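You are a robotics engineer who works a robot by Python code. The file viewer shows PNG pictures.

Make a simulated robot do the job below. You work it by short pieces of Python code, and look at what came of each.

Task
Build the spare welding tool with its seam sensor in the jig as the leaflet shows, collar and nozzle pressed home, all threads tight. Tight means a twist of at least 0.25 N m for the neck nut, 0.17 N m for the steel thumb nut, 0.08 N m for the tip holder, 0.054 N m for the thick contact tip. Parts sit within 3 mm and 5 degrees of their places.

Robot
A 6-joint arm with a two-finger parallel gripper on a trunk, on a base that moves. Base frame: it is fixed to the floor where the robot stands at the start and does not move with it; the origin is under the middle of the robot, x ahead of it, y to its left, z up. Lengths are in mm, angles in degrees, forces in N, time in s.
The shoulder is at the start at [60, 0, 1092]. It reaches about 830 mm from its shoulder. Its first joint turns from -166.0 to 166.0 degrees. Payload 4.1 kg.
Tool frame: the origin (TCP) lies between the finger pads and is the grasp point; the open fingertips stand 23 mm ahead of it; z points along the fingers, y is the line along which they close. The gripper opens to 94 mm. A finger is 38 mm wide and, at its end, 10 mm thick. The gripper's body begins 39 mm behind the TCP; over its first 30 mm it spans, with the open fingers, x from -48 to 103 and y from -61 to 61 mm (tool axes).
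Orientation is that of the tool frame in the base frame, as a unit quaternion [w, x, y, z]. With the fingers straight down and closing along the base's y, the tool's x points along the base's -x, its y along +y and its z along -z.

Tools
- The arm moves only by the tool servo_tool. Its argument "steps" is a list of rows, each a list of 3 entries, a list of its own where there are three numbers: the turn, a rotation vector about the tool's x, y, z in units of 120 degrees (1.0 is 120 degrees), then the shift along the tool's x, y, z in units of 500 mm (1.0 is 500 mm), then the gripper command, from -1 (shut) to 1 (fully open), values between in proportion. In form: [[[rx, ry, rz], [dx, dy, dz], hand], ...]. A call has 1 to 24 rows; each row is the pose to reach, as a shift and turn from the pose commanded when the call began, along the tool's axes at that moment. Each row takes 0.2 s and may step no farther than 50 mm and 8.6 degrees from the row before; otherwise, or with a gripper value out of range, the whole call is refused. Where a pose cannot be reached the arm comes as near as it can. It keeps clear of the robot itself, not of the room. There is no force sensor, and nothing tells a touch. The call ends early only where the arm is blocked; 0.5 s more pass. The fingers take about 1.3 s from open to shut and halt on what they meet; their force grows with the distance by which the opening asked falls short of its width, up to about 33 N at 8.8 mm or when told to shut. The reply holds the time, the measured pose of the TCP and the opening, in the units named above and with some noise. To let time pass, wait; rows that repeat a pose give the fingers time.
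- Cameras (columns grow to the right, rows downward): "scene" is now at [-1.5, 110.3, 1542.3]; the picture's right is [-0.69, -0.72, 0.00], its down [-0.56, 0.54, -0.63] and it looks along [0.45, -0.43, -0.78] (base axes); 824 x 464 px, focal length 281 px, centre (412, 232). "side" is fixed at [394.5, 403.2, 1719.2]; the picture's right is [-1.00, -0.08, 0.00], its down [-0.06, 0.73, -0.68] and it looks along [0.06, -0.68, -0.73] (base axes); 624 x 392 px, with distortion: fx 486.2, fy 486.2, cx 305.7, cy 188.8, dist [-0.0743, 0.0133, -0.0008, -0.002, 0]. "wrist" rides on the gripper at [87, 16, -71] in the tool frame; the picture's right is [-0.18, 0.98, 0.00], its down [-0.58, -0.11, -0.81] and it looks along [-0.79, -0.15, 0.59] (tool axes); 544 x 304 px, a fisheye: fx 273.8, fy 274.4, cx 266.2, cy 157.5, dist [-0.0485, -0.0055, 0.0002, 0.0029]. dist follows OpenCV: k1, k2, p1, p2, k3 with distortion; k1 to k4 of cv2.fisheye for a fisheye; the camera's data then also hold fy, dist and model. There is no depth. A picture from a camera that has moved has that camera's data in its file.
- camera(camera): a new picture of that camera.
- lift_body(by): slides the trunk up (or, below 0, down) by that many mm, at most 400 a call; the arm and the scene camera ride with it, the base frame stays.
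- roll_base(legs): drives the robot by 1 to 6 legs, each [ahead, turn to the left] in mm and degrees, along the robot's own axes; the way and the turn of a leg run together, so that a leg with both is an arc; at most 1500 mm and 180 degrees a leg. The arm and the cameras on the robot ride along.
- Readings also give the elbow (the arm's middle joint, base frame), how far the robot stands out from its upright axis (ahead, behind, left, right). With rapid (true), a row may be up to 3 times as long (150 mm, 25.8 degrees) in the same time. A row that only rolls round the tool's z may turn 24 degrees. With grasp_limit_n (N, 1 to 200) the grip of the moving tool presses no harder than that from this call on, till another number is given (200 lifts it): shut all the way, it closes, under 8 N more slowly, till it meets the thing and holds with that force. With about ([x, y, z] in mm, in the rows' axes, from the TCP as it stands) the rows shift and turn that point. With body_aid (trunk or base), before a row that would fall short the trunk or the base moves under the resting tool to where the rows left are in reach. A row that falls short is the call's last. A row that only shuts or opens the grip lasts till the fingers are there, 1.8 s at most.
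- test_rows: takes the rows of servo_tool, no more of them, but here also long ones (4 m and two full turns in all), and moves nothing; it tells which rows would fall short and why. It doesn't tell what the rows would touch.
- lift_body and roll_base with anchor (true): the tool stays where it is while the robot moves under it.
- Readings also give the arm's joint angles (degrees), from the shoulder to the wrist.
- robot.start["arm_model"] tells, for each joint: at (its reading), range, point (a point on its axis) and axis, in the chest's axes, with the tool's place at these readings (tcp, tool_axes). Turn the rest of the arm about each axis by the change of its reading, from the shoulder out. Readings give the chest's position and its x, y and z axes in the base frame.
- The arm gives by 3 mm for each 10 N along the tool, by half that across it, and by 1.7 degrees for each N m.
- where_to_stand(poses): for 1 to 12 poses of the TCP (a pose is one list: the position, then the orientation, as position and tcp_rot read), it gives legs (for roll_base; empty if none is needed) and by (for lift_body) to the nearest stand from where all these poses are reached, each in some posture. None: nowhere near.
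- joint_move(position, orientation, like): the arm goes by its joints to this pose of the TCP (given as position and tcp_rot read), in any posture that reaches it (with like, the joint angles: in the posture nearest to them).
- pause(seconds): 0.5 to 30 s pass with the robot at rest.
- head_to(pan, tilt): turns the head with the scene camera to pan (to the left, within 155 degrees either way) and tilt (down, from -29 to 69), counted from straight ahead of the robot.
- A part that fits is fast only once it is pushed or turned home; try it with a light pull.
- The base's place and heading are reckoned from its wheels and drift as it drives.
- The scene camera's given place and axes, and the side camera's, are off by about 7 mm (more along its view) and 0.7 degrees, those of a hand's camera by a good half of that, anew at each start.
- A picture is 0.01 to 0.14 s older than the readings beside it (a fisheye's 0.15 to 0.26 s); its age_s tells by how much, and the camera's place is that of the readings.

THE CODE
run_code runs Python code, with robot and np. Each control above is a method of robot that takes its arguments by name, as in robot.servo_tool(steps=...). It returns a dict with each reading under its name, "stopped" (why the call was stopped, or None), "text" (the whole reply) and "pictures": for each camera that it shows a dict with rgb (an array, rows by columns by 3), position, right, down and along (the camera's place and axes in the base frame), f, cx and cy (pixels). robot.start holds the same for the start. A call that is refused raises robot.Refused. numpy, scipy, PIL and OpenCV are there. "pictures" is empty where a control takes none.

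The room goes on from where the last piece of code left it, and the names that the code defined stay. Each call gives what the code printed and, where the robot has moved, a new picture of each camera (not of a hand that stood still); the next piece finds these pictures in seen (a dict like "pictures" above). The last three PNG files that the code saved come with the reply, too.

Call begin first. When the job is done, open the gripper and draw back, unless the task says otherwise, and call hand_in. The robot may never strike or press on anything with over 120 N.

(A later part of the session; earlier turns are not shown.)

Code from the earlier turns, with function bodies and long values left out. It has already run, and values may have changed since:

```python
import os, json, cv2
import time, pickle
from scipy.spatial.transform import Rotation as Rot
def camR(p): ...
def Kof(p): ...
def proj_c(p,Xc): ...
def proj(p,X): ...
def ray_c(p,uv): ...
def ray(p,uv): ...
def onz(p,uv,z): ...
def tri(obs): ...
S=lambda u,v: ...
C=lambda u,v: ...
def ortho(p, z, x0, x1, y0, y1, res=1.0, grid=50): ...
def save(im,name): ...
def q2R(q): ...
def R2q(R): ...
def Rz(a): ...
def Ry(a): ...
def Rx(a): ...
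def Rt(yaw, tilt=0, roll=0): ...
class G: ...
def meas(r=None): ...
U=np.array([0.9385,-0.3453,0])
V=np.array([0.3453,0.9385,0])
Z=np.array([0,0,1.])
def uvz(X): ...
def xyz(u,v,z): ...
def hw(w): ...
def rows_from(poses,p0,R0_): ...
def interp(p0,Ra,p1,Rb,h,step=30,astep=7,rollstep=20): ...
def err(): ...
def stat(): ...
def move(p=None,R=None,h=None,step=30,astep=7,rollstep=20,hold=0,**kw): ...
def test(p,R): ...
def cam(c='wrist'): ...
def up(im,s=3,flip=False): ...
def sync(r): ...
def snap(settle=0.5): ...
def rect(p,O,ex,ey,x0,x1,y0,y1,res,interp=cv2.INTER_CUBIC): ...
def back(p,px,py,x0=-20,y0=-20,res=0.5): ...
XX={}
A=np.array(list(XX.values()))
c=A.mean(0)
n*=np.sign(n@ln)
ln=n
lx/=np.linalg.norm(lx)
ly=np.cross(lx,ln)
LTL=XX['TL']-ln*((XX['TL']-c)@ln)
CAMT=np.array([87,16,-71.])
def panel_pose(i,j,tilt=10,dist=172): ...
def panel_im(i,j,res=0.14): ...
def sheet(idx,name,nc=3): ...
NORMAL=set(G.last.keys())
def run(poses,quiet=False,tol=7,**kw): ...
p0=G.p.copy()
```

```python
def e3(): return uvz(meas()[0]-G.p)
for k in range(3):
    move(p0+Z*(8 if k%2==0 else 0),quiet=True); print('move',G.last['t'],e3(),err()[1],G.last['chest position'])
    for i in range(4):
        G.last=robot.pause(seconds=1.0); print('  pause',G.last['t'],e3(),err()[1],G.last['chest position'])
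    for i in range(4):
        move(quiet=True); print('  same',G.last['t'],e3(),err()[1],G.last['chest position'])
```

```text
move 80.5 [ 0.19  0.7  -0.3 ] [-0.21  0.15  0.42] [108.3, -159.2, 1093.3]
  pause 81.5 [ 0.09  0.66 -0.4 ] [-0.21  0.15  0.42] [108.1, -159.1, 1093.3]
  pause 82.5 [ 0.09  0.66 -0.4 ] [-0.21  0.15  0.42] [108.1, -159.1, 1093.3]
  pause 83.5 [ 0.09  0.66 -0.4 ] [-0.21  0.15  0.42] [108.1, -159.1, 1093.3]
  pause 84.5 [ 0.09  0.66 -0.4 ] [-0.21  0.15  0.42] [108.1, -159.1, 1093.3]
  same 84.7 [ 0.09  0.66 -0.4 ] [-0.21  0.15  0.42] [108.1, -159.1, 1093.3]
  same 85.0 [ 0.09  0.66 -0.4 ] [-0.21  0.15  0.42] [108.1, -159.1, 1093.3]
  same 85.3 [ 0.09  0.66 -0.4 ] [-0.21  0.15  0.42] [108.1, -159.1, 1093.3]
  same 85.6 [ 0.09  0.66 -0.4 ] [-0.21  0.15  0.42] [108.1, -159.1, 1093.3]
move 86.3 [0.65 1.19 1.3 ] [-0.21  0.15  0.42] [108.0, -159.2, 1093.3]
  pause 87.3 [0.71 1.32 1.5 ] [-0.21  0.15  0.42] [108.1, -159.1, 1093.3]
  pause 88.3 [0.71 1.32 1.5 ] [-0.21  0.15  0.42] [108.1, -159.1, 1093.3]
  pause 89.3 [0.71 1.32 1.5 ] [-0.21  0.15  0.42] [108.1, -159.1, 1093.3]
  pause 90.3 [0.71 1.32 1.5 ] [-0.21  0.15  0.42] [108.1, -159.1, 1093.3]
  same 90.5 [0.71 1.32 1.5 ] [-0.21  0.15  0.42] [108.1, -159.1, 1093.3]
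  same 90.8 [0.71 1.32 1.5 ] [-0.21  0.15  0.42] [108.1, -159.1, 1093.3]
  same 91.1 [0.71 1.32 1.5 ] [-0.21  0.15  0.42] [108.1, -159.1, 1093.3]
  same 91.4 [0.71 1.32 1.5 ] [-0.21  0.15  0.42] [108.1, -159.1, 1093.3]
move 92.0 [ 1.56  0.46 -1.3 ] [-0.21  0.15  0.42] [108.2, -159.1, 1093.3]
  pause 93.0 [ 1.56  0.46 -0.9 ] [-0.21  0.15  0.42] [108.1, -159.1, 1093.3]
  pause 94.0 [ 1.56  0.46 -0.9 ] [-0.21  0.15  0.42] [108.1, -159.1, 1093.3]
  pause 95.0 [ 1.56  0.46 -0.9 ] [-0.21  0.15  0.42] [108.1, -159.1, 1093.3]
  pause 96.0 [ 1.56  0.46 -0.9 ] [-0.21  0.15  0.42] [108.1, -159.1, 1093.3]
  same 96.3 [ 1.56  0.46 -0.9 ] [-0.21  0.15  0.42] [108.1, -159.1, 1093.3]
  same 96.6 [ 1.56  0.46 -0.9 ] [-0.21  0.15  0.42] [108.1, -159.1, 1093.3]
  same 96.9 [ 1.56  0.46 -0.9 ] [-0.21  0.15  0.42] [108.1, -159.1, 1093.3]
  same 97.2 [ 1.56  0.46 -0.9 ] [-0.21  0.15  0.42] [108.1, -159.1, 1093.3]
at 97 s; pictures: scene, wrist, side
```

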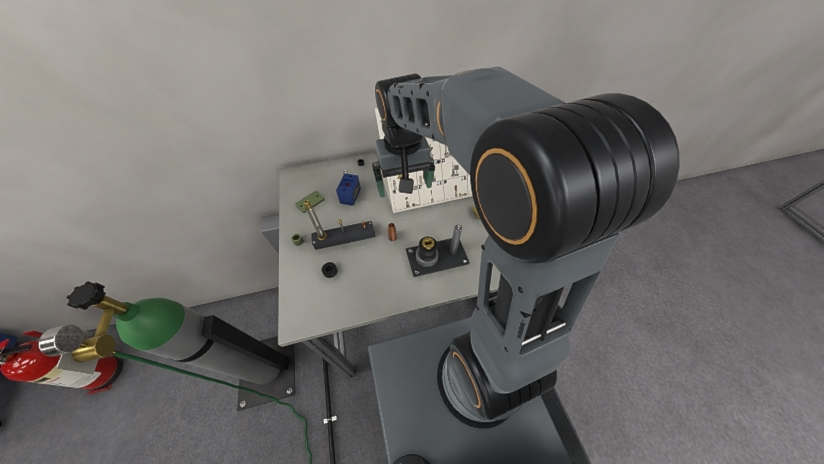

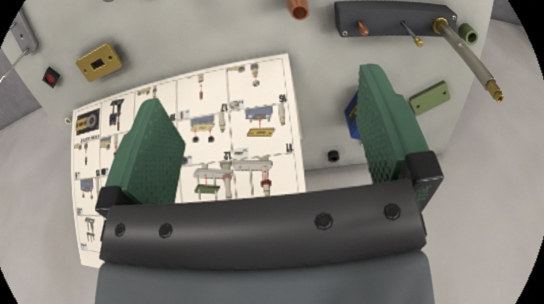

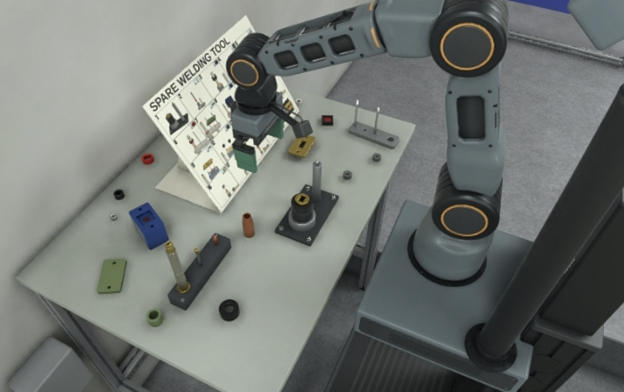

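```python
def e3(): return uvz(meas()[0]-G.p)
print('alternate')
for k in range(8):
    move(p0+Z*(8 if k%2==0 else 0),quiet=True,hold=2); print(G.last['t'],e3(),G.last['tcp_rot'],G.last['joint angles'])
print('fine')
for k in range(1,25):
    move(p0+V*0.15*k,quiet=True,hold=1); print(round(0.15*k,2),G.last['t'],uvz(meas()[0]-p0),G.last['tcp_rot'],G.last['joint angles'])
```

```text
alternate
97.9 [ 1.56  0.46 -0.9 ] [-0.001, 0.17, 0.985, -0.002] [-6.7, 6.2, 0.0, 109.6, -0.2, 64.2, 7.3]
98.7 [-0.29  2.01  0.  ] [-0.001, 0.17, 0.985, -0.002] [-6.7, 6.7, 0.0, 110.5, -0.2, 62.8, 7.3]
99.4 [0.53 1.78 0.4 ] [-0.001, 0.17, 0.985, -0.002] [-6.7, 6.2, 0.0, 109.7, -0.2, 64.1, 7.3]
100.1 [-0.1   1.76 -0.9 ] [-0.001, 0.17, 0.985, -0.002] [-6.6, 6.7, 0.0, 110.6, -0.2, 62.8, 7.2]
100.9 [0.2  1.24 0.1 ] [-0.001, 0.17, 0.985, -0.002] [-6.6, 6.1, 0.0, 109.7, -0.2, 64.2, 7.2]
101.6 [0.18 1.01 0.1 ] [-0.001, 0.17, 0.985, -0.002] [-6.6, 6.6, 0.0, 110.6, -0.2, 62.8, 7.2]
102.3 [1.08 0.6  0.  ] [-0.001, 0.17, 0.985, -0.002] [-6.6, 6.3, 0.0, 109.6, -0.2, 64.2, 7.2]
103.0 [ 0.14  1.11 -1.5 ] [-0.001, 0.17, 0.985, -0.002] [-6.6, 6.8, 0.0, 110.4, -0.2, 62.8, 7.2]
fine
0.15 103.5 [ 0.14  1.11 -1.3 ] [-0.001, 0.17, 0.985, -0.002] [-6.6, 6.8, 0.0, 110.4, -0.2, 62.9, 7.2]
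0.3 104.0 [ 0.14  1.11 -1.2 ] [-0.001, 0.17, 0.985, -0.002] [-6.6, 6.8, 0.0, 110.4, -0.2, 62.9, 7.2]
0.45 104.5 [ 0.14  1.11 -1.3 ] [-0.001, 0.17, 0.985, -0.002] [-6.6, 6.8, 0.0, 110.4, -0.2, 62.9, 7.2]
0.6 105.0 [ 0.94  1.83 -0.6 ] [-0.001, 0.17, 0.985, -0.002] [-6.7, 6.8, 0.0, 110.3, -0.2, 62.9, 7.4]
0.75 105.5 [ 0.94  1.83 -0.7 ] [-0.001, 0.17, 0.985, -0.002] [-6.7, 6.8, 0.0, 110.3, -0.2, 62.9, 7.3]
0.9 106.0 [ 0.94  1.83 -0.6 ] [-0.001, 0.17, 0.985, -0.002] [-6.7, 6.8, 0.0, 110.3, -0.2, 62.9, 7.3]
1.05 106.5 [ 0.94  1.83 -0.6 ] [-0.001, 0.17, 0.985, -0.002] [-6.7, 6.8, 0.0, 110.3, -0.2, 62.9, 7.3]
1.2 107.0 [ 0.94  1.83 -0.6 ] [-0.001, 0.17, 0.985, -0.002] [-6.7, 6.8, 0.0, 110.3, -0.2, 62.9, 7.3]
1.35 107.6 [ 0.4   3.01 -0.1 ] [-0.001, 0.17, 0.985, -0.002] [-6.8, 6.7, 0.0, 110.5, -0.2, 62.8, 7.4]
1.5 108.4 [0.43 2.07 0.3 ] [-0.001, 0.17, 0.985, -0.002] [-6.8, 6.8, 0.0, 110.4, -0.2, 62.8, 7.4]
1.65 108.8 [0.53 2.1  0.2 ] [-0.001, 0.17, 0.985, -0.002] [-6.8, 6.8, 0.0, 110.4, -0.2, 62.8, 7.4]
1.8 109.3 [0.53 2.1  0.2 ] [-0.001, 0.17, 0.985, -0.002] [-6.8, 6.8, 0.0, 110.4, -0.2, 62.8, 7.4]
1.95 109.8 [ 1.48  2.98 -0.5 ] [-0.001, 0.17, 0.985, -0.002] [-7.0, 6.8, 0.0, 110.3, -0.2, 62.9, 7.6]
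2.1 110.3 [ 1.48  2.98 -0.5 ] [-0.001, 0.17, 0.985, -0.002] [-7.0, 6.9, 0.0, 110.3, -0.2, 62.9, 7.6]
2.25 110.8 [ 1.48  2.98 -0.5 ] [-0.001, 0.17, 0.985, -0.002] [-7.0, 6.8, 0.0, 110.3, -0.2, 62.8, 7.6]
2.4 111.3 [ 1.48  2.98 -0.5 ] [-0.001, 0.17, 0.985, -0.002] [-7.0, 6.8, 0.0, 110.3, -0.2, 62.8, 7.6]
2.55 111.8 [ 1.48  2.98 -0.5 ] [-0.001, 0.17, 0.985, -0.002] [-7.0, 6.8, 0.0, 110.3, -0.2, 62.9, 7.6]
2.7 112.3 [ 1.48  2.98 -0.5 ] [-0.001, 0.17, 0.985, -0.002] [-7.0, 6.8, 0.0, 110.3, -0.2, 62.8, 7.6]
2.85 112.8 [ 1.48  2.98 -0.5 ] [-0.001, 0.17, 0.985, -0.002] [-7.0, 6.8, 0.0, 110.3, -0.2, 62.8, 7.6]
3.0 113.3 [1.81 4.39 0.3 ] [-0.001, 0.17, 0.985, -0.002] [-7.1, 6.9, 0.0, 110.3, -0.2, 62.9, 7.7]
3.15 113.8 [1.85 4.29 0.2 ] [-0.001, 0.17, 0.985, -0.002] [-7.1, 6.9, 0.0, 110.3, -0.2, 62.9, 7.7]
3.3 114.3 [1.85 4.29 0.2 ] [-0.001, 0.17, 0.985, -0.002] [-7.1, 6.9, 0.0, 110.3, -0.2, 62.9, 7.7]
3.45 115.2 [ 1.5   4.38 -0.3 ] [-0.001, 0.17, 0.985, -0.002] [-7.2, 6.9, 0.0, 110.3, -0.2, 62.8, 7.9]
3.6 115.6 [ 1.66  4.22 -0.4 ] [-0.001, 0.17, 0.985, -0.002] [-7.2, 6.9, 0.0, 110.3, -0.2, 62.8, 7.8]
at 116 s; pictures: scene, wrist, side
```

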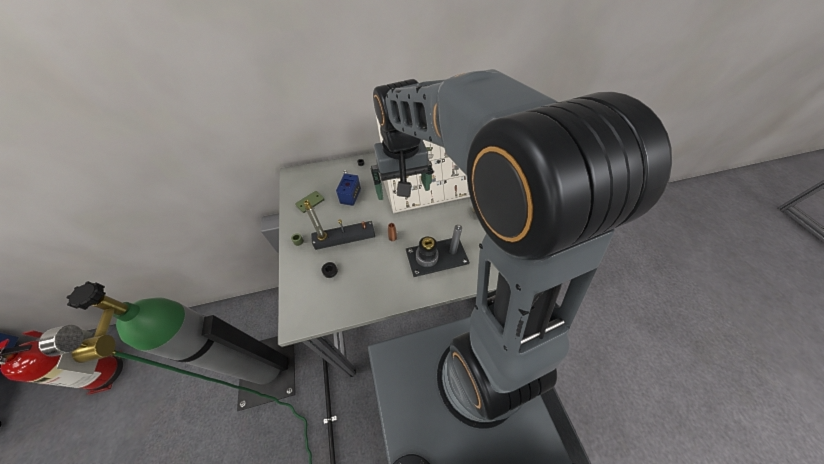

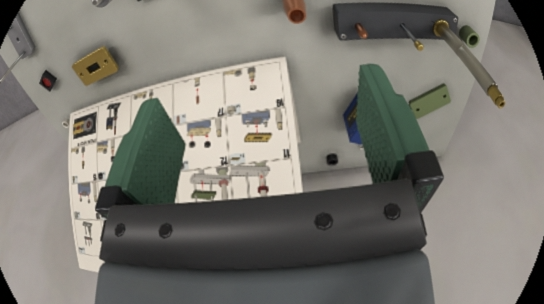

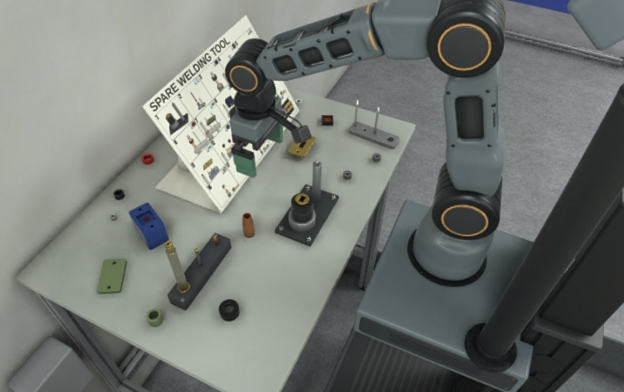

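```python
q0=meas()[0]
for b in [-1,-1,-2,-5,-10,3,16,0.5,-0.5]:
    r=robot.lift_body(by=b); G.last=r
    print(b,r['t'],uvz(meas()[0]-q0),r['tcp_rot'],r['joint angles'],r['trunk travel left (down, up)'],r['chest position'])
print(r['text'])
G.p,G.R=meas()
for k in range(3):
    move(quiet=True); print(e3())
for k in range(8):
    move(G.p+Z*(8 if k%2==0 else -8),quiet=True,hold=2); print(G.last['t'],e3(),G.last['tcp_rot'])
```

```text
-1 116.2 [-1.24  2.21 -0.8 ] [-0.001, 0.17, 0.985, -0.002] [-7.2, 7.0, 0.0, 110.4, -0.2, 62.6, 7.8] [-521.0, 69.0] [108.2, -159.1, 1093.3]
-1 117.0 [-1.03  1.65 -2.2 ] [-0.001, 0.17, 0.985, -0.002] [-7.2, 6.8, 0.0, 110.2, -0.2, 63.1, 7.8] [-520.0, 70.0] [107.9, -157.9, 1090.3]
-2 117.7 [ 0.46  1.34 -4.4 ] [-0.001, 0.17, 0.985, -0.002] [-7.3, 7.0, 0.0, 110.4, -0.2, 62.7, 7.9] [-518.0, 72.0] [108.0, -157.9, 1090.4]
-5 118.3 [-1.26  0.82 -7.6 ] [-0.001, 0.17, 0.985, -0.002] [-7.3, 7.0, 0.0, 110.4, -0.2, 62.6, 7.9] [-513.0, 77.0] [107.6, -157.2, 1086.1]
-10 119.1 [ -1.25   1.67 -18.3 ] [-0.001, 0.17, 0.985, -0.002] [-7.3, 6.9, 0.0, 110.4, -0.2, 62.7, 7.9] [-503.0, 87.0] [107.2, -157.5, 1074.7]
3 119.6 [ -0.2    1.42 -16.6 ] [-0.001, 0.17, 0.985, -0.002] [-7.3, 6.7, 0.0, 110.1, -0.2, 63.2, 7.9] [-506.0, 84.0] [107.0, -157.4, 1074.8]
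16 120.5 [-0.89  1.27  0.2 ] [-0.001, 0.17, 0.985, -0.002] [-7.3, 6.8, 0.0, 110.1, -0.2, 63.2, 7.9] [-522.0, 68.0] [107.9, -159.4, 1091.3]
0.5 120.9 [-0.95  1.14  0.7 ] [-0.001, 0.17, 0.985, -0.002] [-7.3, 6.7, 0.0, 110.1, -0.2, 63.2, 7.9] [-522.0, 68.0] [107.8, -159.4, 1091.2]
-0.5 121.4 [-0.95  1.14  0.7 ] [-0.001, 0.17, 0.985, -0.002] [-7.3, 6.7, 0.0, 110.1, -0.2, 63.2, 7.9] [-522.0, 68.0] [107.8, -159.4, 1091.2]
t: 121.4
position: [544.9, -258.7, 1100.3]
tcp_rot: [-0.001, 0.17, 0.985, -0.002]
width: 93.9
joint angles: [-7.3, 6.7, 0.0, 110.1, -0.2, 63.2, 7.9]
elbow: [234.7, -193.7, 1394.3]
trunk travel left (down, up): [-522.0, 68.0]
robot x, y, heading: [106.6, -159.6, -19.0]
stands out: [495.0, 255.0, 274.0, 268.0]
chest position: [107.8, -159.4, 1091.2]
chest axes: [[0.9448, -0.3276, 0.0], [0.3276, 0.9448, -0.0001], [0.0, 0.0001, 1.0]]
head pan, tilt: [-15.1, 54.9]
[0. 0. 0.]
[0. 0. 0.]
[0. 0. 0.]
123.0 [ 0.34 -0.62  0.1 ] [-0.001, 0.17, 0.985, -0.002]
123.7 [-1.13  0.76 -0.3 ] [-0.001, 0.17, 0.985, -0.002]
124.4 [-0.34  0.62 -0.1 ] [-0.001, 0.17, 0.985, -0.002]
125.1 [ 0.44 -0.05  0.3 ] [-0.001, 0.17, 0.985, -0.002]
125.8 [-1.01 -0.16  0.1 ] [-0.001, 0.17, 0.985, -0.002]
126.5 [-0.56 -0.21  0.6 ] [-0.001, 0.17, 0.985, -0.002]
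127.3 [-0.06 -0.13  2.3 ] [-0.001, 0.17, 0.985, -0.002]
128.0 [-0.64 -0.87 -0.6 ] [-0.001, 0.17, 0.985, -0.002]
at 128 s; pictures: scene, wrist, side
```

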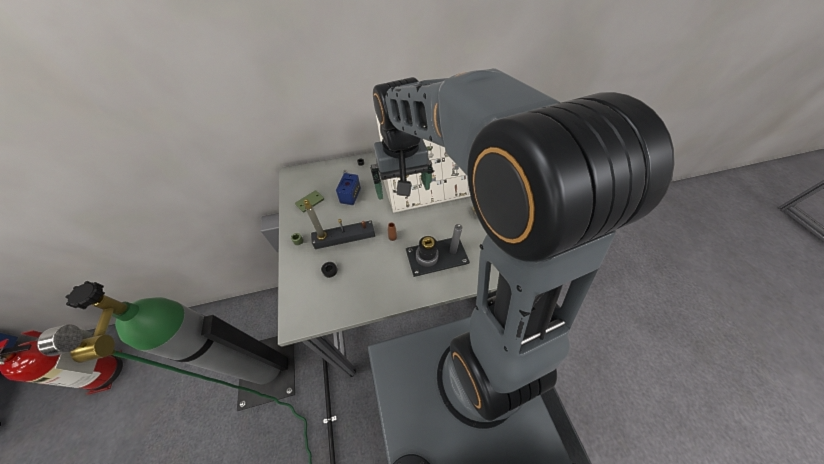

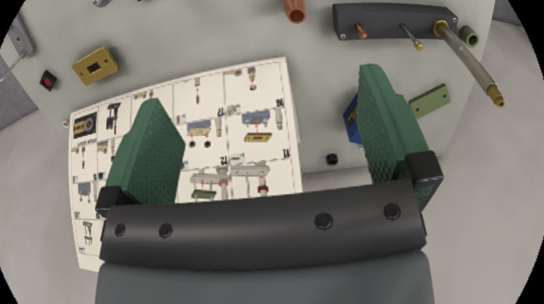

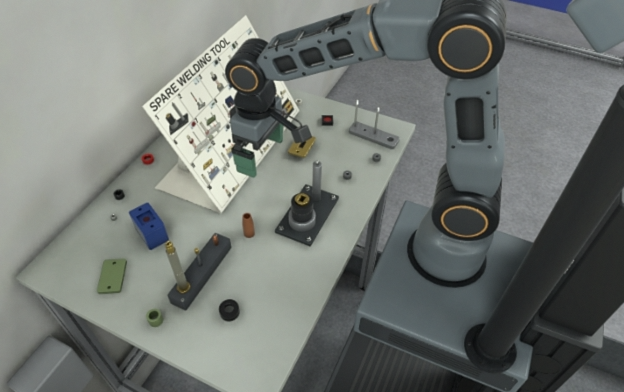

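```python
p0,R=panel_pose(1,1); move(p0+ln*60,R); move(p0,R)
seq=[]
for k in list(range(0,14))+[10,0,10,0,10,0]:
    move(p0+lx*0.3*k,quiet=True); s=snap(); s['cp']=G.p.copy(); s['cR']=G.R.copy(); seq.append(s)
def gray(im): return cv2.cvtColor(im,cv2.COLOR_RGB2GRAY).astype(np.float32)
def fixed(s,ref):
    q=dict(ref); q['rgb']=s['rgb']; return q
ref=seq[0]
def pr(s): return cv2.GaussianBlur(gray(rect(fixed(s,ref),LTL,lx,ly,100,180,100,185,0.25)),(0,0),3)
a=pr(ref)
for s in seq:
    M=np.eye(2,3,dtype=np.float32); cc,M=cv2.findTransformECC(a,pr(s),M,cv2.MOTION_TRANSLATION,(3,100,1e-6))
    dm=s['tp']-ref['tp']; dc=s['position']-ref['position']
    print('cmd %.2f'%((s['cp']-p0)@lx),'read',np.array([dm@lx,dm@ly,dm@ln]),'cam',np.array([dc@lx,dc@ly,dc@ln]),'seen',-M[:,2]*0.25,round(cc,3))
```

```text
t 129.7 pos [607.3, -416.4, 1075.2] err [-0.48 -1.56 -2.01] rot [ 0.37  0.06 -0.07] w 93.9 j [9.9, 22.9, 0.0, 92.8, 2.5, 54.8, -11.7]
t 130.5 pos [656.5, -430.4, 1045.7] err [ 0.1   1.1  -0.56] rot [ 0.12 -0.02 -0.09] w 93.9 j [8.6, 33.9, 0.0, 81.3, 2.0, 55.0, -10.2]
cmd 0.00 read [0. 0. 0.] cam [0. 0. 0.] seen [-0. -0.] 1.0
cmd 0.30 read [ 2.84  0.47 -1.03] cam [1.99 0.58 0.35] seen [1.03 0.23] 0.998
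cmd 0.60 read [ 2.83  0.55 -1.08] cam [1.99 0.58 0.35] seen [0.97 0.24] 0.998
cmd 0.90 read [ 1.4  -0.71 -0.24] cam [ 0.33 -1.45  0.5 ] seen [ 1.03 -0.57] 0.993
cmd 1.20 read [ 1.3  -0.69 -0.21] cam [ 0.33 -1.45  0.5 ] seen [ 1.01 -0.48] 0.996
cmd 1.50 read [ 2.   -0.75 -0.32] cam [ 0.56 -2.1   0.56] seen [ 1.98 -0.21] 0.993
cmd 1.80 read [ 3.16 -0.21 -0.99] cam [ 2.59 -0.28 -0.72] seen [ 3.05 -0.61] 0.984
cmd 2.10 read [ 3.16 -0.29 -0.94] cam [ 2.59 -0.28 -0.72] seen [ 2.98 -0.65] 0.992
cmd 2.40 read [ 2.46  0.51 -0.17] cam [ 2.2  -1.74  0.94] seen [2.8 0. ] 0.991
cmd 2.70 read [ 2.46  0.51 -0.17] cam [ 2.2  -1.66  0.88] seen [2.82 0.05] 0.989
cmd 3.00 read [3.89 0.25 0.91] cam [1.8  0.27 0.61] seen [3.85 0.3 ] 0.985
cmd 3.30 read [3.89 0.25 0.91] cam [1.8  0.36 0.56] seen [3.77 0.28] 0.989
cmd 3.60 read [ 4.94 -0.75  0.  ] cam [ 4.84 -0.16  0.42] seen [ 4.96 -0.17] 0.993
cmd 3.90 read [ 4.94 -0.84  0.05] cam [ 4.84 -0.24  0.47] seen [ 4.91 -0.21] 0.992
cmd 3.00 read [ 4.54  0.18 -1.15] cam [ 3.27 -0.6   0.69] seen [3.67 0.35] 0.989
cmd 0.00 read [ 1.24 -0.3   0.06] cam [ 1.18 -0.58  0.75] seen [ 0.58 -0.13] 0.992
cmd 3.00 read [ 4.04 -0.22 -0.84] cam [ 2.91 -0.71 -0.46] seen [ 3.9  -0.25] 0.995
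cmd 0.00 read [ 0.78  1.45 -0.32] cam [-0.94 -0.6  -0.01] seen [ 0.51 -0.07] 0.992
cmd 3.00 read [ 5.05  0.16 -1.58] cam [ 2.21 -0.22 -0.61] seen [ 3.81 -0.07] 0.989
cmd 0.00 read [-0.06  1.76 -1.54] cam [-0.22  0.4   0.09] seen [0.43 0.  ] 0.997
at 149 s; pictures: scene, wrist, side
```

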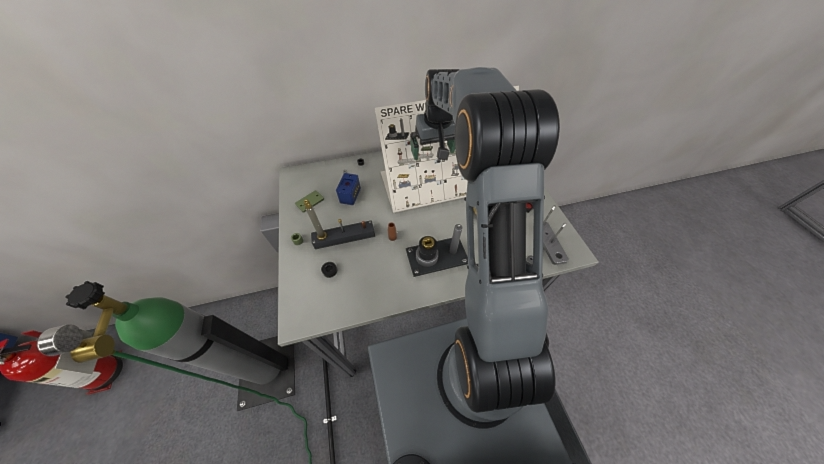

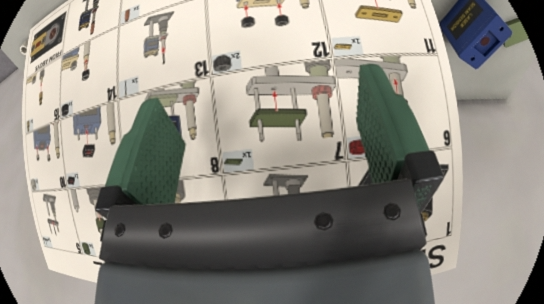

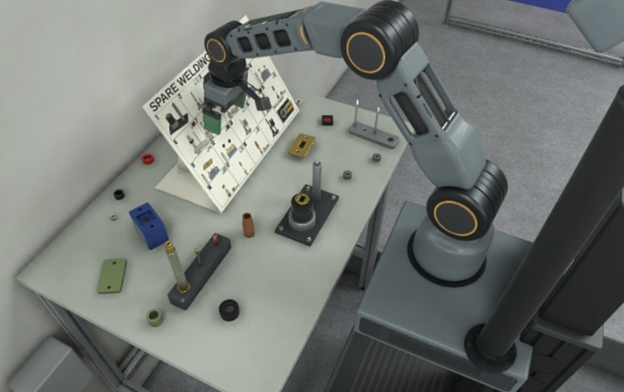

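```python
def snap(settle=0.5):
    if settle: G.last=robot.pause(seconds=settle)
    p=cam(); p['tp'],p['tR']=meas(); p['w']=G.last['width']; p['t']=G.last['t']; p['cp']=G.p.copy(); p['cR']=G.R.copy()
    p['pos0']=p['position'].copy(); p['R0']=camR(p); p['j']=G.last['joint angles']; return p
HAND=np.array([[x,y,23] for x in(-19,19) for y in(-57,57)]+[[x,y,z] for x in(-48,125) for y in(-61,61) for z in(-39,-100)],float)
def ok(p,R):
    return test(p,R).startswith('every row')
rng=np.random.default_rng(1)
views=[]
for yaw in [-20,10,35,60,-50,-75,-100]:
    for tilt,roll in [(-8,0),(12,18),(32,0),(12,-18)]:
        R=Rt(yaw,tilt,roll)
        X=LTL+lx*(190+(yaw+20)*0.6)+ly*(110 if tilt>0 else 140)
        d=R@np.array([-np.sin(np.radians(40)),-0.1,np.cos(np.radians(40))]); d/=np.linalg.norm(d)
        if -d@ln<0.55: continue
        for D in range(170,330,10):
            p=X-d*D-R@CAMT; H=p+HAND@R.T
            if ((H-LTL)@ln).min()>45 and H[:,2].min()>1020: break
        else: continue
        views.append((yaw,tilt,roll,D,p,R)); print(yaw,tilt,roll,D,uvz(p),ok(p,R))
```

```text
-20 -8 0 210 [ 768.21 -233.26 1085.65] True
-20 12 18 210 [ 754.02 -260.4  1091.06] True
-20 32 0 190 [ 749.74 -234.64 1060.87] True
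-20 12 -18 210 [ 754.46 -205.35 1088.1 ] True
10 -8 0 230 [ 760.85 -272.71 1102.72] True
10 12 18 250 [ 750.46 -327.98 1115.5 ] True
10 32 0 220 [ 732.06 -298.89 1070.29] True
10 12 -18 200 [ 755.85 -258.45 1082.84] True
35 -8 0 260 [ 760.83 -315.33 1128.2 ] True
35 12 18 300 [ 771.45 -401.15 1145.97] False
35 32 0 260 [ 734.16 -375.22 1082.75] True
35 12 -18 220 [ 749.29 -308.57 1093.92] True
60 -8 0 300 [ 776.49 -364.38 1162.11] False
60 12 -18 250 [ 758.76 -370.56 1110.46] True
-50 -8 0 240 [ 762.45 -188.22 1110.77] True
-50 12 18 210 [ 750.54 -207.25 1090.87] True
-50 32 0 220 [ 736.56 -166.1  1069.9 ] True
-50 12 -18 260 [ 753.24 -126.33 1115.21] True
-75 -8 0 290 [ 768.05 -135.01 1152.8 ] True
-75 12 18 230 [ 750.16 -153.87 1102.83] True
at 149 s; pictures: scene, wrist, side
```

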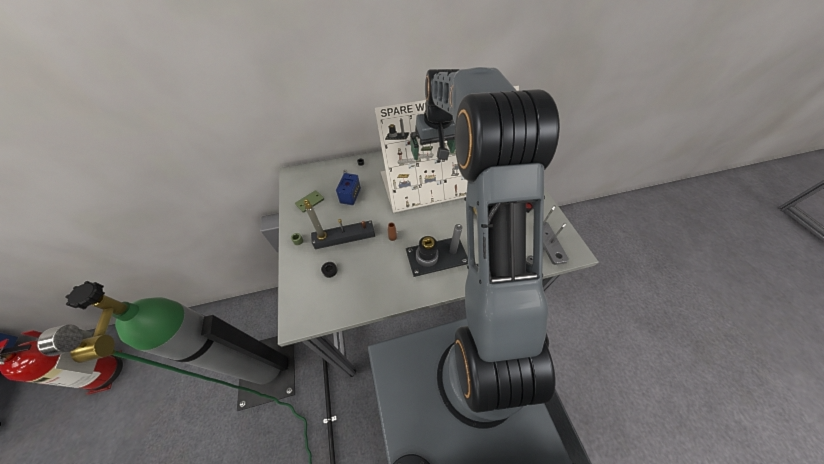

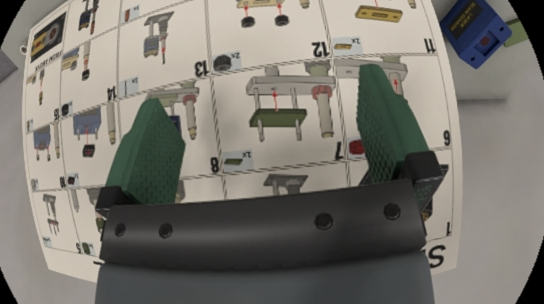

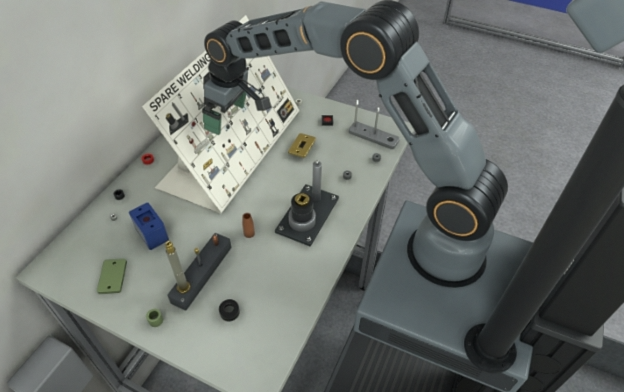

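```python
G.cal=[]; G.log0=len(G.log)
move(G.p+ln*50,quiet=True)
for yaw,tilt,roll,D,p,R in views:
    if not ok(p,R): continue
    mid=(G.p+p)/2+ln*25
    move(p,R,quiet=True); s=snap(); G.cal.append(s); e,a=err(); print(yaw,tilt,roll,e,a)
move(xyz(680,-150,1120),Rt(-20))
ims=[cv2.resize(s['rgb'],None,fx=0.8,fy=0.8) for s in G.cal]
while len(ims)%4: ims.append(ims[0]*0)
save(np.vstack([np.hstack(ims[k:k+4]) for k in range(0,len(ims),4)]),'a.png')
```

```text
-20 -8 0 [-1.51 -1.53 -0.35] [ 0.02 -0.43 -0.11]
-20 12 18 [-0.12 -1.26 -1.26] [ 0.1  -0.12 -0.29]
-20 32 0 [ 0.9   0.19 -1.17] [ 0.14 -0.11 -0.21]
-20 12 -18 [-1.34  0.53 -1.3 ] [ 0.2   0.27 -0.07]
10 -8 0 [-1.38  0.06 -0.82] [ 0.14 -0.39 -0.23]
10 12 18 [ 0.66 -0.06  0.8 ] [-0.21 -0.06 -0.26]
10 32 0 [-2.02  0.08 -2.49] [ 0.15 -0.16 -0.05]
10 12 -18 [-0.31 -1.76 -0.14] [ 0.04 -0.01 -0.38]
35 -8 0 [-0.15 -0.75 -0.8 ] [ 0.36 -0.08 -0.36]
35 32 0 [-1.44 -0.76 -0.25] [ 0.08 -0.1  -0.13]
35 12 -18 [ 0.15 -1.08 -1.32] [0.26 0.01 0.17]
60 12 -18 [-0.63 -0.44 -0.66] [ 0.06 -0.07  0.  ]
-50 -8 0 [ 0.44 -0.29 -0.67] [-0.11  0.15  0.07]
-50 12 18 [-0.81 -0.94  1.03] [-0.05 -0.05 -0.09]
-50 32 0 [ 0.8   0.21 -0.3 ] [ 0.15 -0.01 -0.33]
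-50 12 -18 [-0.79 -1.25 -0.21] [-0.02  0.05 -0.29]
-75 -8 0 [-0.89 -1.19  0.3 ] [-0.21 -0.17 -0.1 ]
-75 12 18 [-0.29 -0.67 -1.73] [ 0.12 -0.13 -0.08]
t 186.7 pos [586.9, -375.7, 1119.4] err [ 0.51 -0.12 -0.6 ] rot [ 0.34 -0.06  0.08] w 93.9 j [6.0, 19.1, 0.0, 90.2, 0.4, 70.8, -5.4]
at 187 s; pictures: scene, wrist, side, a.png
```

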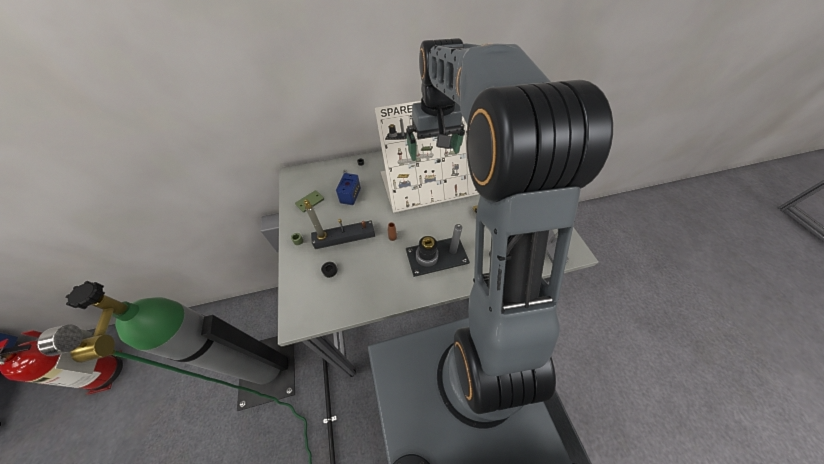

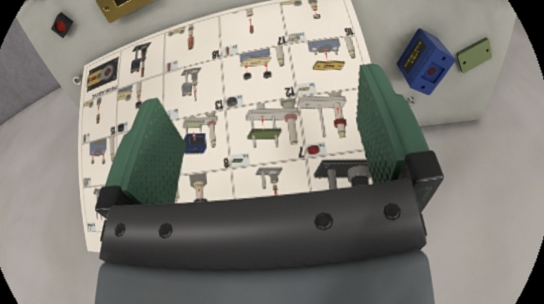

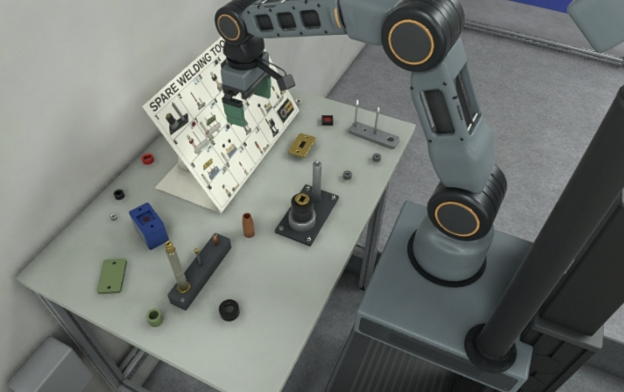

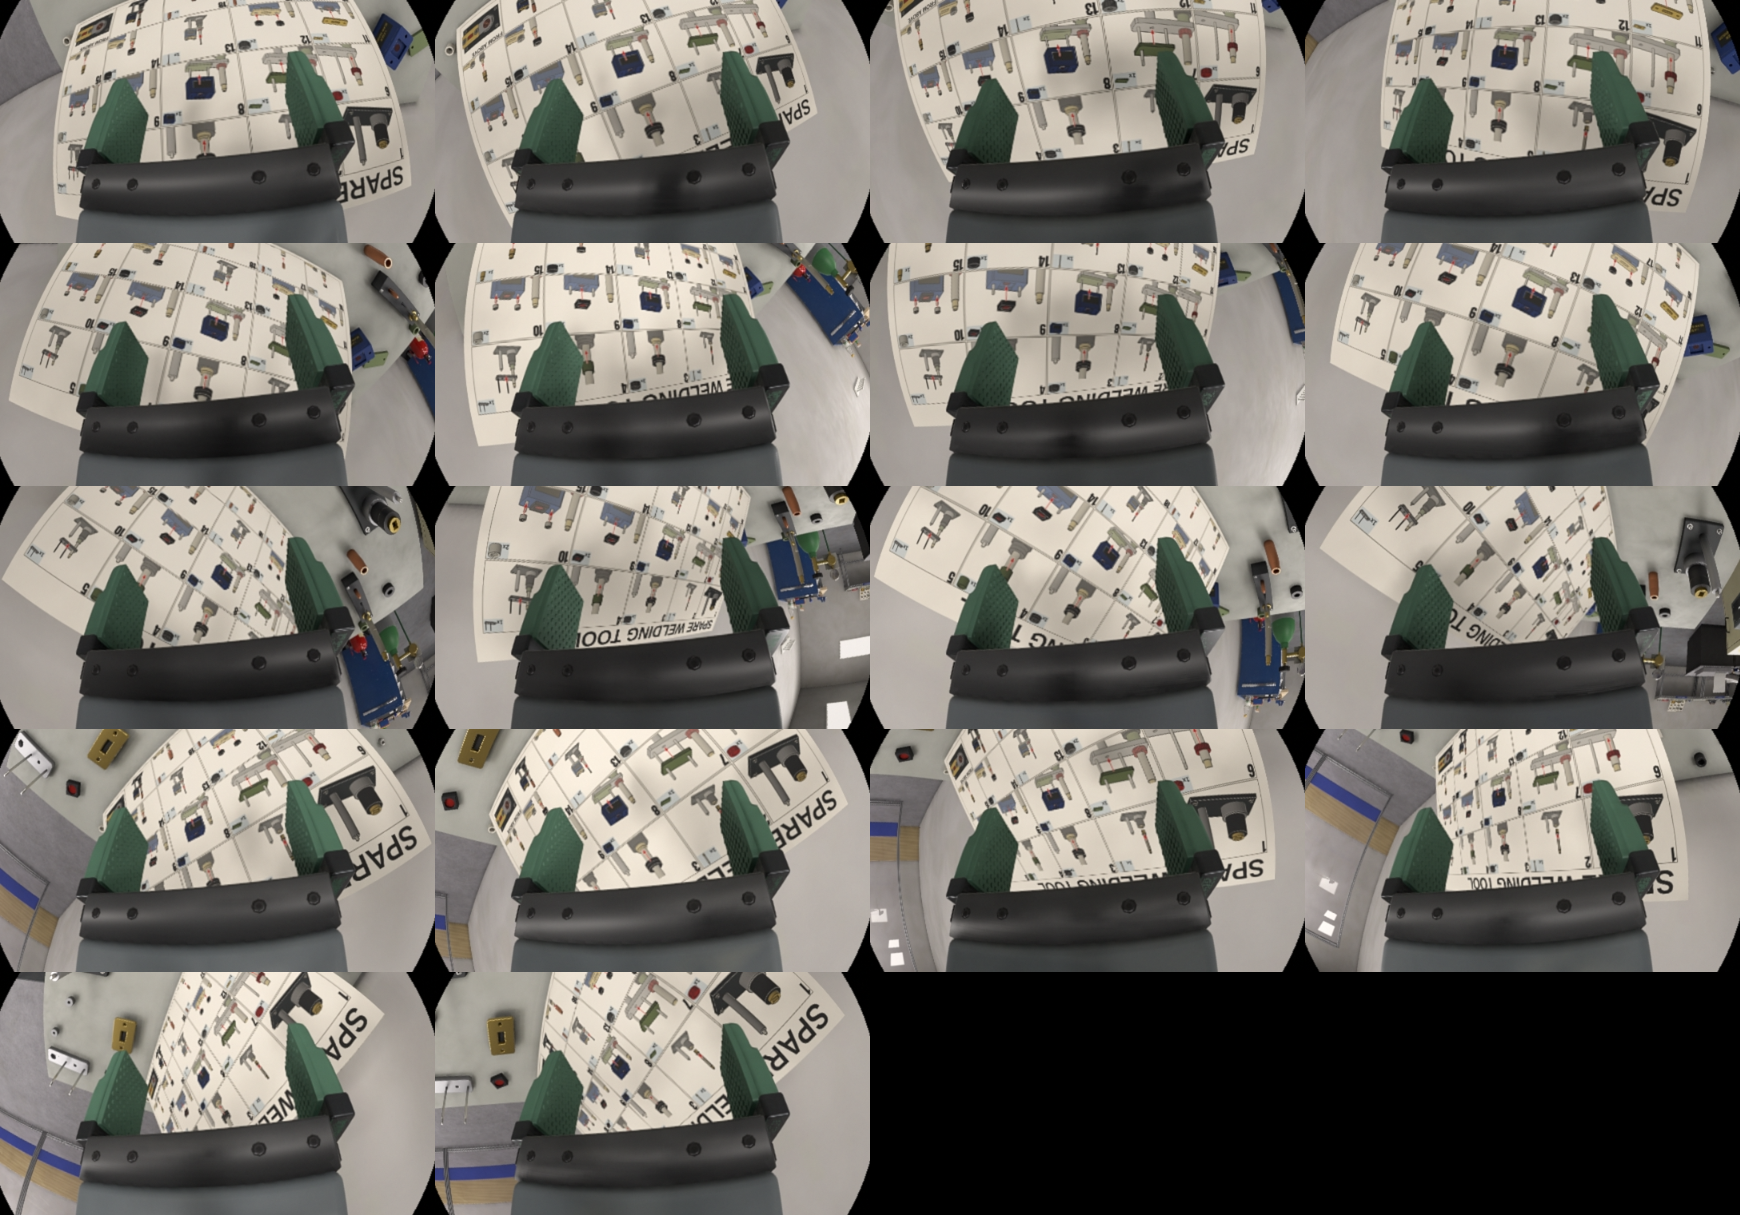

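```python
st=np.stack([s['rgb'].astype(np.float32) for s in G.cal]); med=np.median(st,0)
gm=np.zeros((304,544),np.uint8)
cv2.fillPoly(gm,[np.array([(95,304),(92,205),(100,180),(112,150),(128,120),(140,96),(160,94),(188,140),(182,198),(280,190),(366,180),(354,120),(355,62),(380,60),(410,95),(440,150),(446,180),(432,215),(440,304)])],255)
yy,xx=np.mgrid[:304,:544]; gm[np.hypot(xx-266,yy-157)>262]=255
FREE=(gm==0).astype(np.uint8)*255; FREE[:3]=0
RES=0.5
def rg(p):
    g=gray(rect(p,LTL,lx,ly,-10,440,-10,320,RES)); q=dict(p); q['rgb']=FREE
    m=rect(q,LTL,lx,ly,-10,440,-10,320,RES,cv2.INTER_NEAREST)
    g=cv2.GaussianBlur(g,(0,0),1.6); return g,m
allv=[G.pan[k] for k in sorted(G.pan)]+G.cal
for s in allv:
    if 'pos0' not in s: s['pos0']=s['position'].copy(); s['R0']=camR(s)
H=20
def get_obs(search):
    RG=[rg(s) for s in allv]; obs=[]; P2=[]
    for vi,(i,j) in enumerate(sorted(G.pan)):
        g,m=RG[vi]; mm=cv2.erode(m,np.ones((2*H+5,2*H+5),np.uint8)); box=np.zeros_like(mm)
        box[int((40+66*i)/RES):int((40+66*(i+1))/RES),int((20+81.5*j)/RES):int((20+81.5*(j+1))/RES)]=255
        cs=cv2.goodFeaturesToTrack(cv2.GaussianBlur(g,(0,0),2.5),8,0.08,26,mask=mm&box,blockSize=15)
        for cx_,cy_ in cs.reshape(-1,2).astype(int):
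            T=g[cy_-H:cy_+H+1,cx_-H:cx_+H+1]; o=[]
            for vj,(g2,m2) in enumerate(RG):
                y0,x0=max(cy_-H-search,0),max(cx_-H-search,0); W=g2[y0:cy_+H+search+1,x0:cx_+H+search+1]
                c=cv2.matchTemplate(W,T,cv2.TM_CCOEFF_NORMED); a,b=np.unravel_index(c.argmax(),c.shape)
                if c[a,b]<0.9 or a in(0,c.shape[0]-1) or b in(0,c.shape[1]-1): continue
                if m2[y0+a:y0+a+2*H+1,x0+b:x0+b+2*H+1].min()==0: continue
                gx=(c[a,b+1]-c[a,b-1])/2; gy=(c[a+1,b]-c[a-1,b])/2
                Hs=np.array([[c[a,b+1]+c[a,b-1]-2*c[a,b],(c[a+1,b+1]+c[a-1,b-1]-c[a+1,b-1]-c[a-1,b+1])/4],[0,c[a+1,b]+c[a-1,b]-2*c[a,b]]]); Hs[1,0]=Hs[0,1]
                d=-np.linalg.solve(Hs,[gx,gy])
                if np.abs(d).max()>1: continue
                W3=LTL+lx*(-10+(x0+b+H+d[0])*RES)+ly*(-10+(y0+a+H+d[1])*RES)
                o.append((vj,len(P2),*proj(allv[vj],W3)[0]))
            if len(o)>=5: obs+=o; P2.append([-10+cx_*RES,-10+cy_*RES])
    return np.array(obs),np.array(P2)
t0=time.time(); obs,P2=get_obs(24); print(obs.shape,P2.shape,np.bincount(obs[:,0].astype(int)),time.time()-t0)
RCN=np.linalg.svd(sum(s['tR'].T@s['R0'] for s in allv)); RCN=RCN[0]@RCN[2]; TCN=np.mean([s['tR'].T@(s['pos0']-s['tp']) for s in allv],0); print(TCN,RCN)
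```

```text
(1995, 4) (137, 2) [65 55 44 25 26 78 67 54 43 38 71 66 55 48 42 47 41 30 32 26 70 59 49 53 61 61 50 55 59 67 54 60 58 47 56 69 64 50] 13.956130743026733
[ 86.94  15.93 -71.16] [[-0.18 -0.58 -0.79]
 [ 0.98 -0.11 -0.15]
 [-0.   -0.81  0.59]]
at 187 s; pictures: none, as the robot has not moved
```

```python
from scipy.sparse import lil_matrix
def rv(x): return Rot.from_rotvec(x,degrees=True).as_matrix()
INTR=dict(f=273.8,fy=274.4,cx=266.2,cy=157.5,dist=np.array([-0.0485,-0.0055,0.0002,0.0029]),model='fisheye')
def ba(obs,P2,use='c',fit_in=False,sp=0.4,sr=0.15):
    nv=len(allv); npt=len(P2); vi=obs[:,0].astype(int); pi=obs[:,1].astype(int)
    base=[((s['cp'],s['cR']) if (use=='c' and 'cp' in s) else (s['tp'],s['tR'])) for s in allv]
    wp=np.array([[1/sp]*3+[1/sr]*3 if 'cp' in s else [1/3.]*3+[1/0.5]*3 for s in allv])
    Bp=np.array([b[0] for b in base]); BR=np.array([b[1] for b in base])
    def un(x):
        he=x[:6]; pl=x[6:9]; it=x[9:15]; dv=x[15:15+6*nv].reshape(nv,6); pp=x[15+6*nv:].reshape(npt,2)
        Rc=RCN@rv(he[3:]); tc=TCN+he[:3]
        Rv=rv(dv[:,3:])@BR; pv=Bp+dv[:,:3]
        X=LTL+pp[:,:1]*lx+pp[:,1:]*ly+(pl[0]+pl[1]*(pp[:,:1]-200)/200+pl[2]*(pp[:,1:]-150)/150)*ln
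        I=dict(INTR); I['f']+=it[0]; I['fy']+=it[1]; I['cx']+=it[2]; I['cy']+=it[3]; I['dist']=INTR['dist']+np.array([it[4],it[5],0,0])*0.01
        return Rc,tc,Rv,pv,X,I,dv,it
    def f(x):
        Rc,tc,Rv,pv,X,I,dv,it=un(x)
        Rw=Rv@Rc; pw=pv+Rv@tc
        Xc=np.einsum('nij,ni->nj',Rw[vi],X[pi]-pw[vi])
        return np.concatenate([((proj_c(I,Xc)-obs[:,2:])/0.25).ravel(),(dv*wp).ravel(),it*(0.3 if fit_in else 1000)])
    n=15+6*nv+2*npt; m=2*len(obs)+6*nv+6; Sp=lil_matrix((m,n),dtype=int); Sp[:2*len(obs),:15]=1
    for k in range(len(obs)):
        Sp[2*k:2*k+2,15+6*vi[k]:21+6*vi[k]]=1; Sp[2*k:2*k+2,15+6*nv+2*pi[k]:17+6*nv+2*pi[k]]=1
    for k in range(6*nv): Sp[2*len(obs)+k,15+k]=1
    for k in range(6): Sp[2*len(obs)+6*nv+k,9+k]=1
    from scipy.optimize._numdiff import approx_derivative,group_columns
    Sp=Sp.tocsr(); grp=group_columns(Sp)
    x=np.concatenate([np.zeros(15+6*nv),P2.ravel()])
    for it_ in range(12):
        r=f(x); J=approx_derivative(f,x,method='2-point',abs_step=1e-4,sparsity=(Sp,grp)).toarray()
        w=np.ones(len(r)); w[:2*len(obs)]=1/np.sqrt(1+(r[:2*len(obs)]/(2.0 if it_>2 else 20))**2)
        Jw=J*w[:,None]; A=Jw.T@Jw; x=x-np.linalg.solve(A+1e-9*np.eye(n),Jw.T@(r*w))
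    r=f(x); sd=np.sqrt(np.diag(np.linalg.inv(A)))
    print('px med',np.median(np.abs(r[:2*len(obs)]))*0.25*1.48,'he',x[:6],'sd',sd[:6],'in',x[9:15],sd[9:15],'plane',x[6:9])
    o=un(x); print('dev sd',o[6][20:].std(0),'mean',o[6][20:].mean(0))
    return o
def setcam(s,pw,Rw):
    s['position']=np.array(pw); s['right'],s['down'],s['along']=Rw[:,0].copy(),Rw[:,1].copy(),Rw[:,2].copy()
t0=time.time()
o=ba(obs,P2); print(time.time()-t0)
for k,s in enumerate(allv): setcam(s,o[3][k]+o[2][k]@o[1],o[2][k]@o[0])
X=o[4]; c=X.mean(0); n=np.linalg.svd(X-c)[2][2]; ln=n*np.sign(n@ln); lx=lx-ln*(lx@ln); lx/=np.linalg.norm(lx); ly=np.cross(lx,ln); LTL=LTL-ln*((LTL-c)@ln)
obs,P2=get_obs(6); print(obs.shape)
oc=ba(obs,P2); om=ba(obs,P2,'m'); oi=ba(obs,P2,'c',True)
print(oc[6][20:])
```

```text
px med 0.06179072476564329 he [ 1.84  3.35 -1.84 -0.21  0.13  0.31] sd [0.51 0.38 0.52 0.06 0.09 0.07] in [ 0. -0.  0.  0. -0. -0.] [0. 0. 0. 0. 0. 0.] plane [ 2.85 -0.24 -2.93]
dev sd [0.52 0.4  0.49 0.13 0.11 0.12] mean [-0.02 -0.01 -0.02  0.   -0.01 -0.02]
0.8759510517120361
(1841, 4)
px med 0.05267503556198619 he [ 1.84  3.35 -1.86 -0.2   0.12  0.31] sd [0.51 0.38 0.52 0.06 0.09 0.07] in [ 0. -0.  0.  0. -0. -0.] [0. 0. 0. 0. 0. 0.] plane [0.01 0.03 0.01]
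dev sd [0.52 0.4  0.48 0.13 0.1  0.11] mean [-0.02 -0.01 -0.02  0.   -0.01 -0.02]
px med 0.053502541954627815 he [ 1.54  3.19 -2.04 -0.1   0.14  0.31] sd [0.51 0.38 0.52 0.06 0.09 0.07] in [ 0. -0.  0.  0. -0. -0.] [0. 0. 0. 0. 0. 0.] plane [-0.12  0.23  0.07]
dev sd [0.59 0.47 0.49 0.06 0.06 0.06] mean [-0.01  0.   -0.01 -0.01 -0.01  0.  ]
px med 0.050270406598628484 he [ 2.    3.3  -1.98 -0.26  0.27  0.33] sd [0.53 0.38 0.53 0.08 0.1  0.07] in [ 0.19  0.13  0.62  0.21 -0.08  0.02] [0.23 0.25 0.19 0.27 0.11 0.08] plane [ 0.03  0.05 -0.02]
dev sd [0.52 0.4  0.48 0.12 0.1  0.11] mean [-0.02 -0.01 -0.02 -0.   -0.01 -0.02]
[[-0.74 -0.84  0.3  -0.02 -0.23 -0.1 ]
 [ 0.57 -0.32 -0.47  0.08  0.03 -0.13]
 [ 1.06  0.64 -0.29  0.    0.01 -0.1 ]
 [ 0.29 -0.12 -0.54  0.    0.2  -0.02]
 [-0.18  0.37  0.11  0.04 -0.14 -0.07]
 [ 0.44  0.14  0.76 -0.26 -0.09 -0.1 ]
 [-1.22  0.31 -0.62  0.17  0.03  0.07]
 [-0.14 -0.8   0.34 -0.11  0.02 -0.13]
 [-0.31  0.46 -0.44  0.23  0.01 -0.16]
 [-0.01 -0.42  0.11  0.04 -0.01  0.03]
 [ 0.21  0.13  0.58  0.03  0.04  0.18]
 [ 0.39 -0.05 -0.41 -0.08 -0.02  0.03]
 [-0.16  0.11 -0.67 -0.07  0.13  0.2 ]
 [-0.81  0.11  0.77 -0.05  0.05  0.01]
 [-0.09  0.07  0.33  0.17  0.02 -0.15]
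 [ 0.21  0.23  0.24 -0.03  0.03 -0.15]
 [-0.13 -0.43  0.21 -0.23 -0.16  0.07]
 [ 0.31  0.29 -0.67  0.1  -0.15  0.13]]
at 187 s; pictures: none, as the robot has not moved
```

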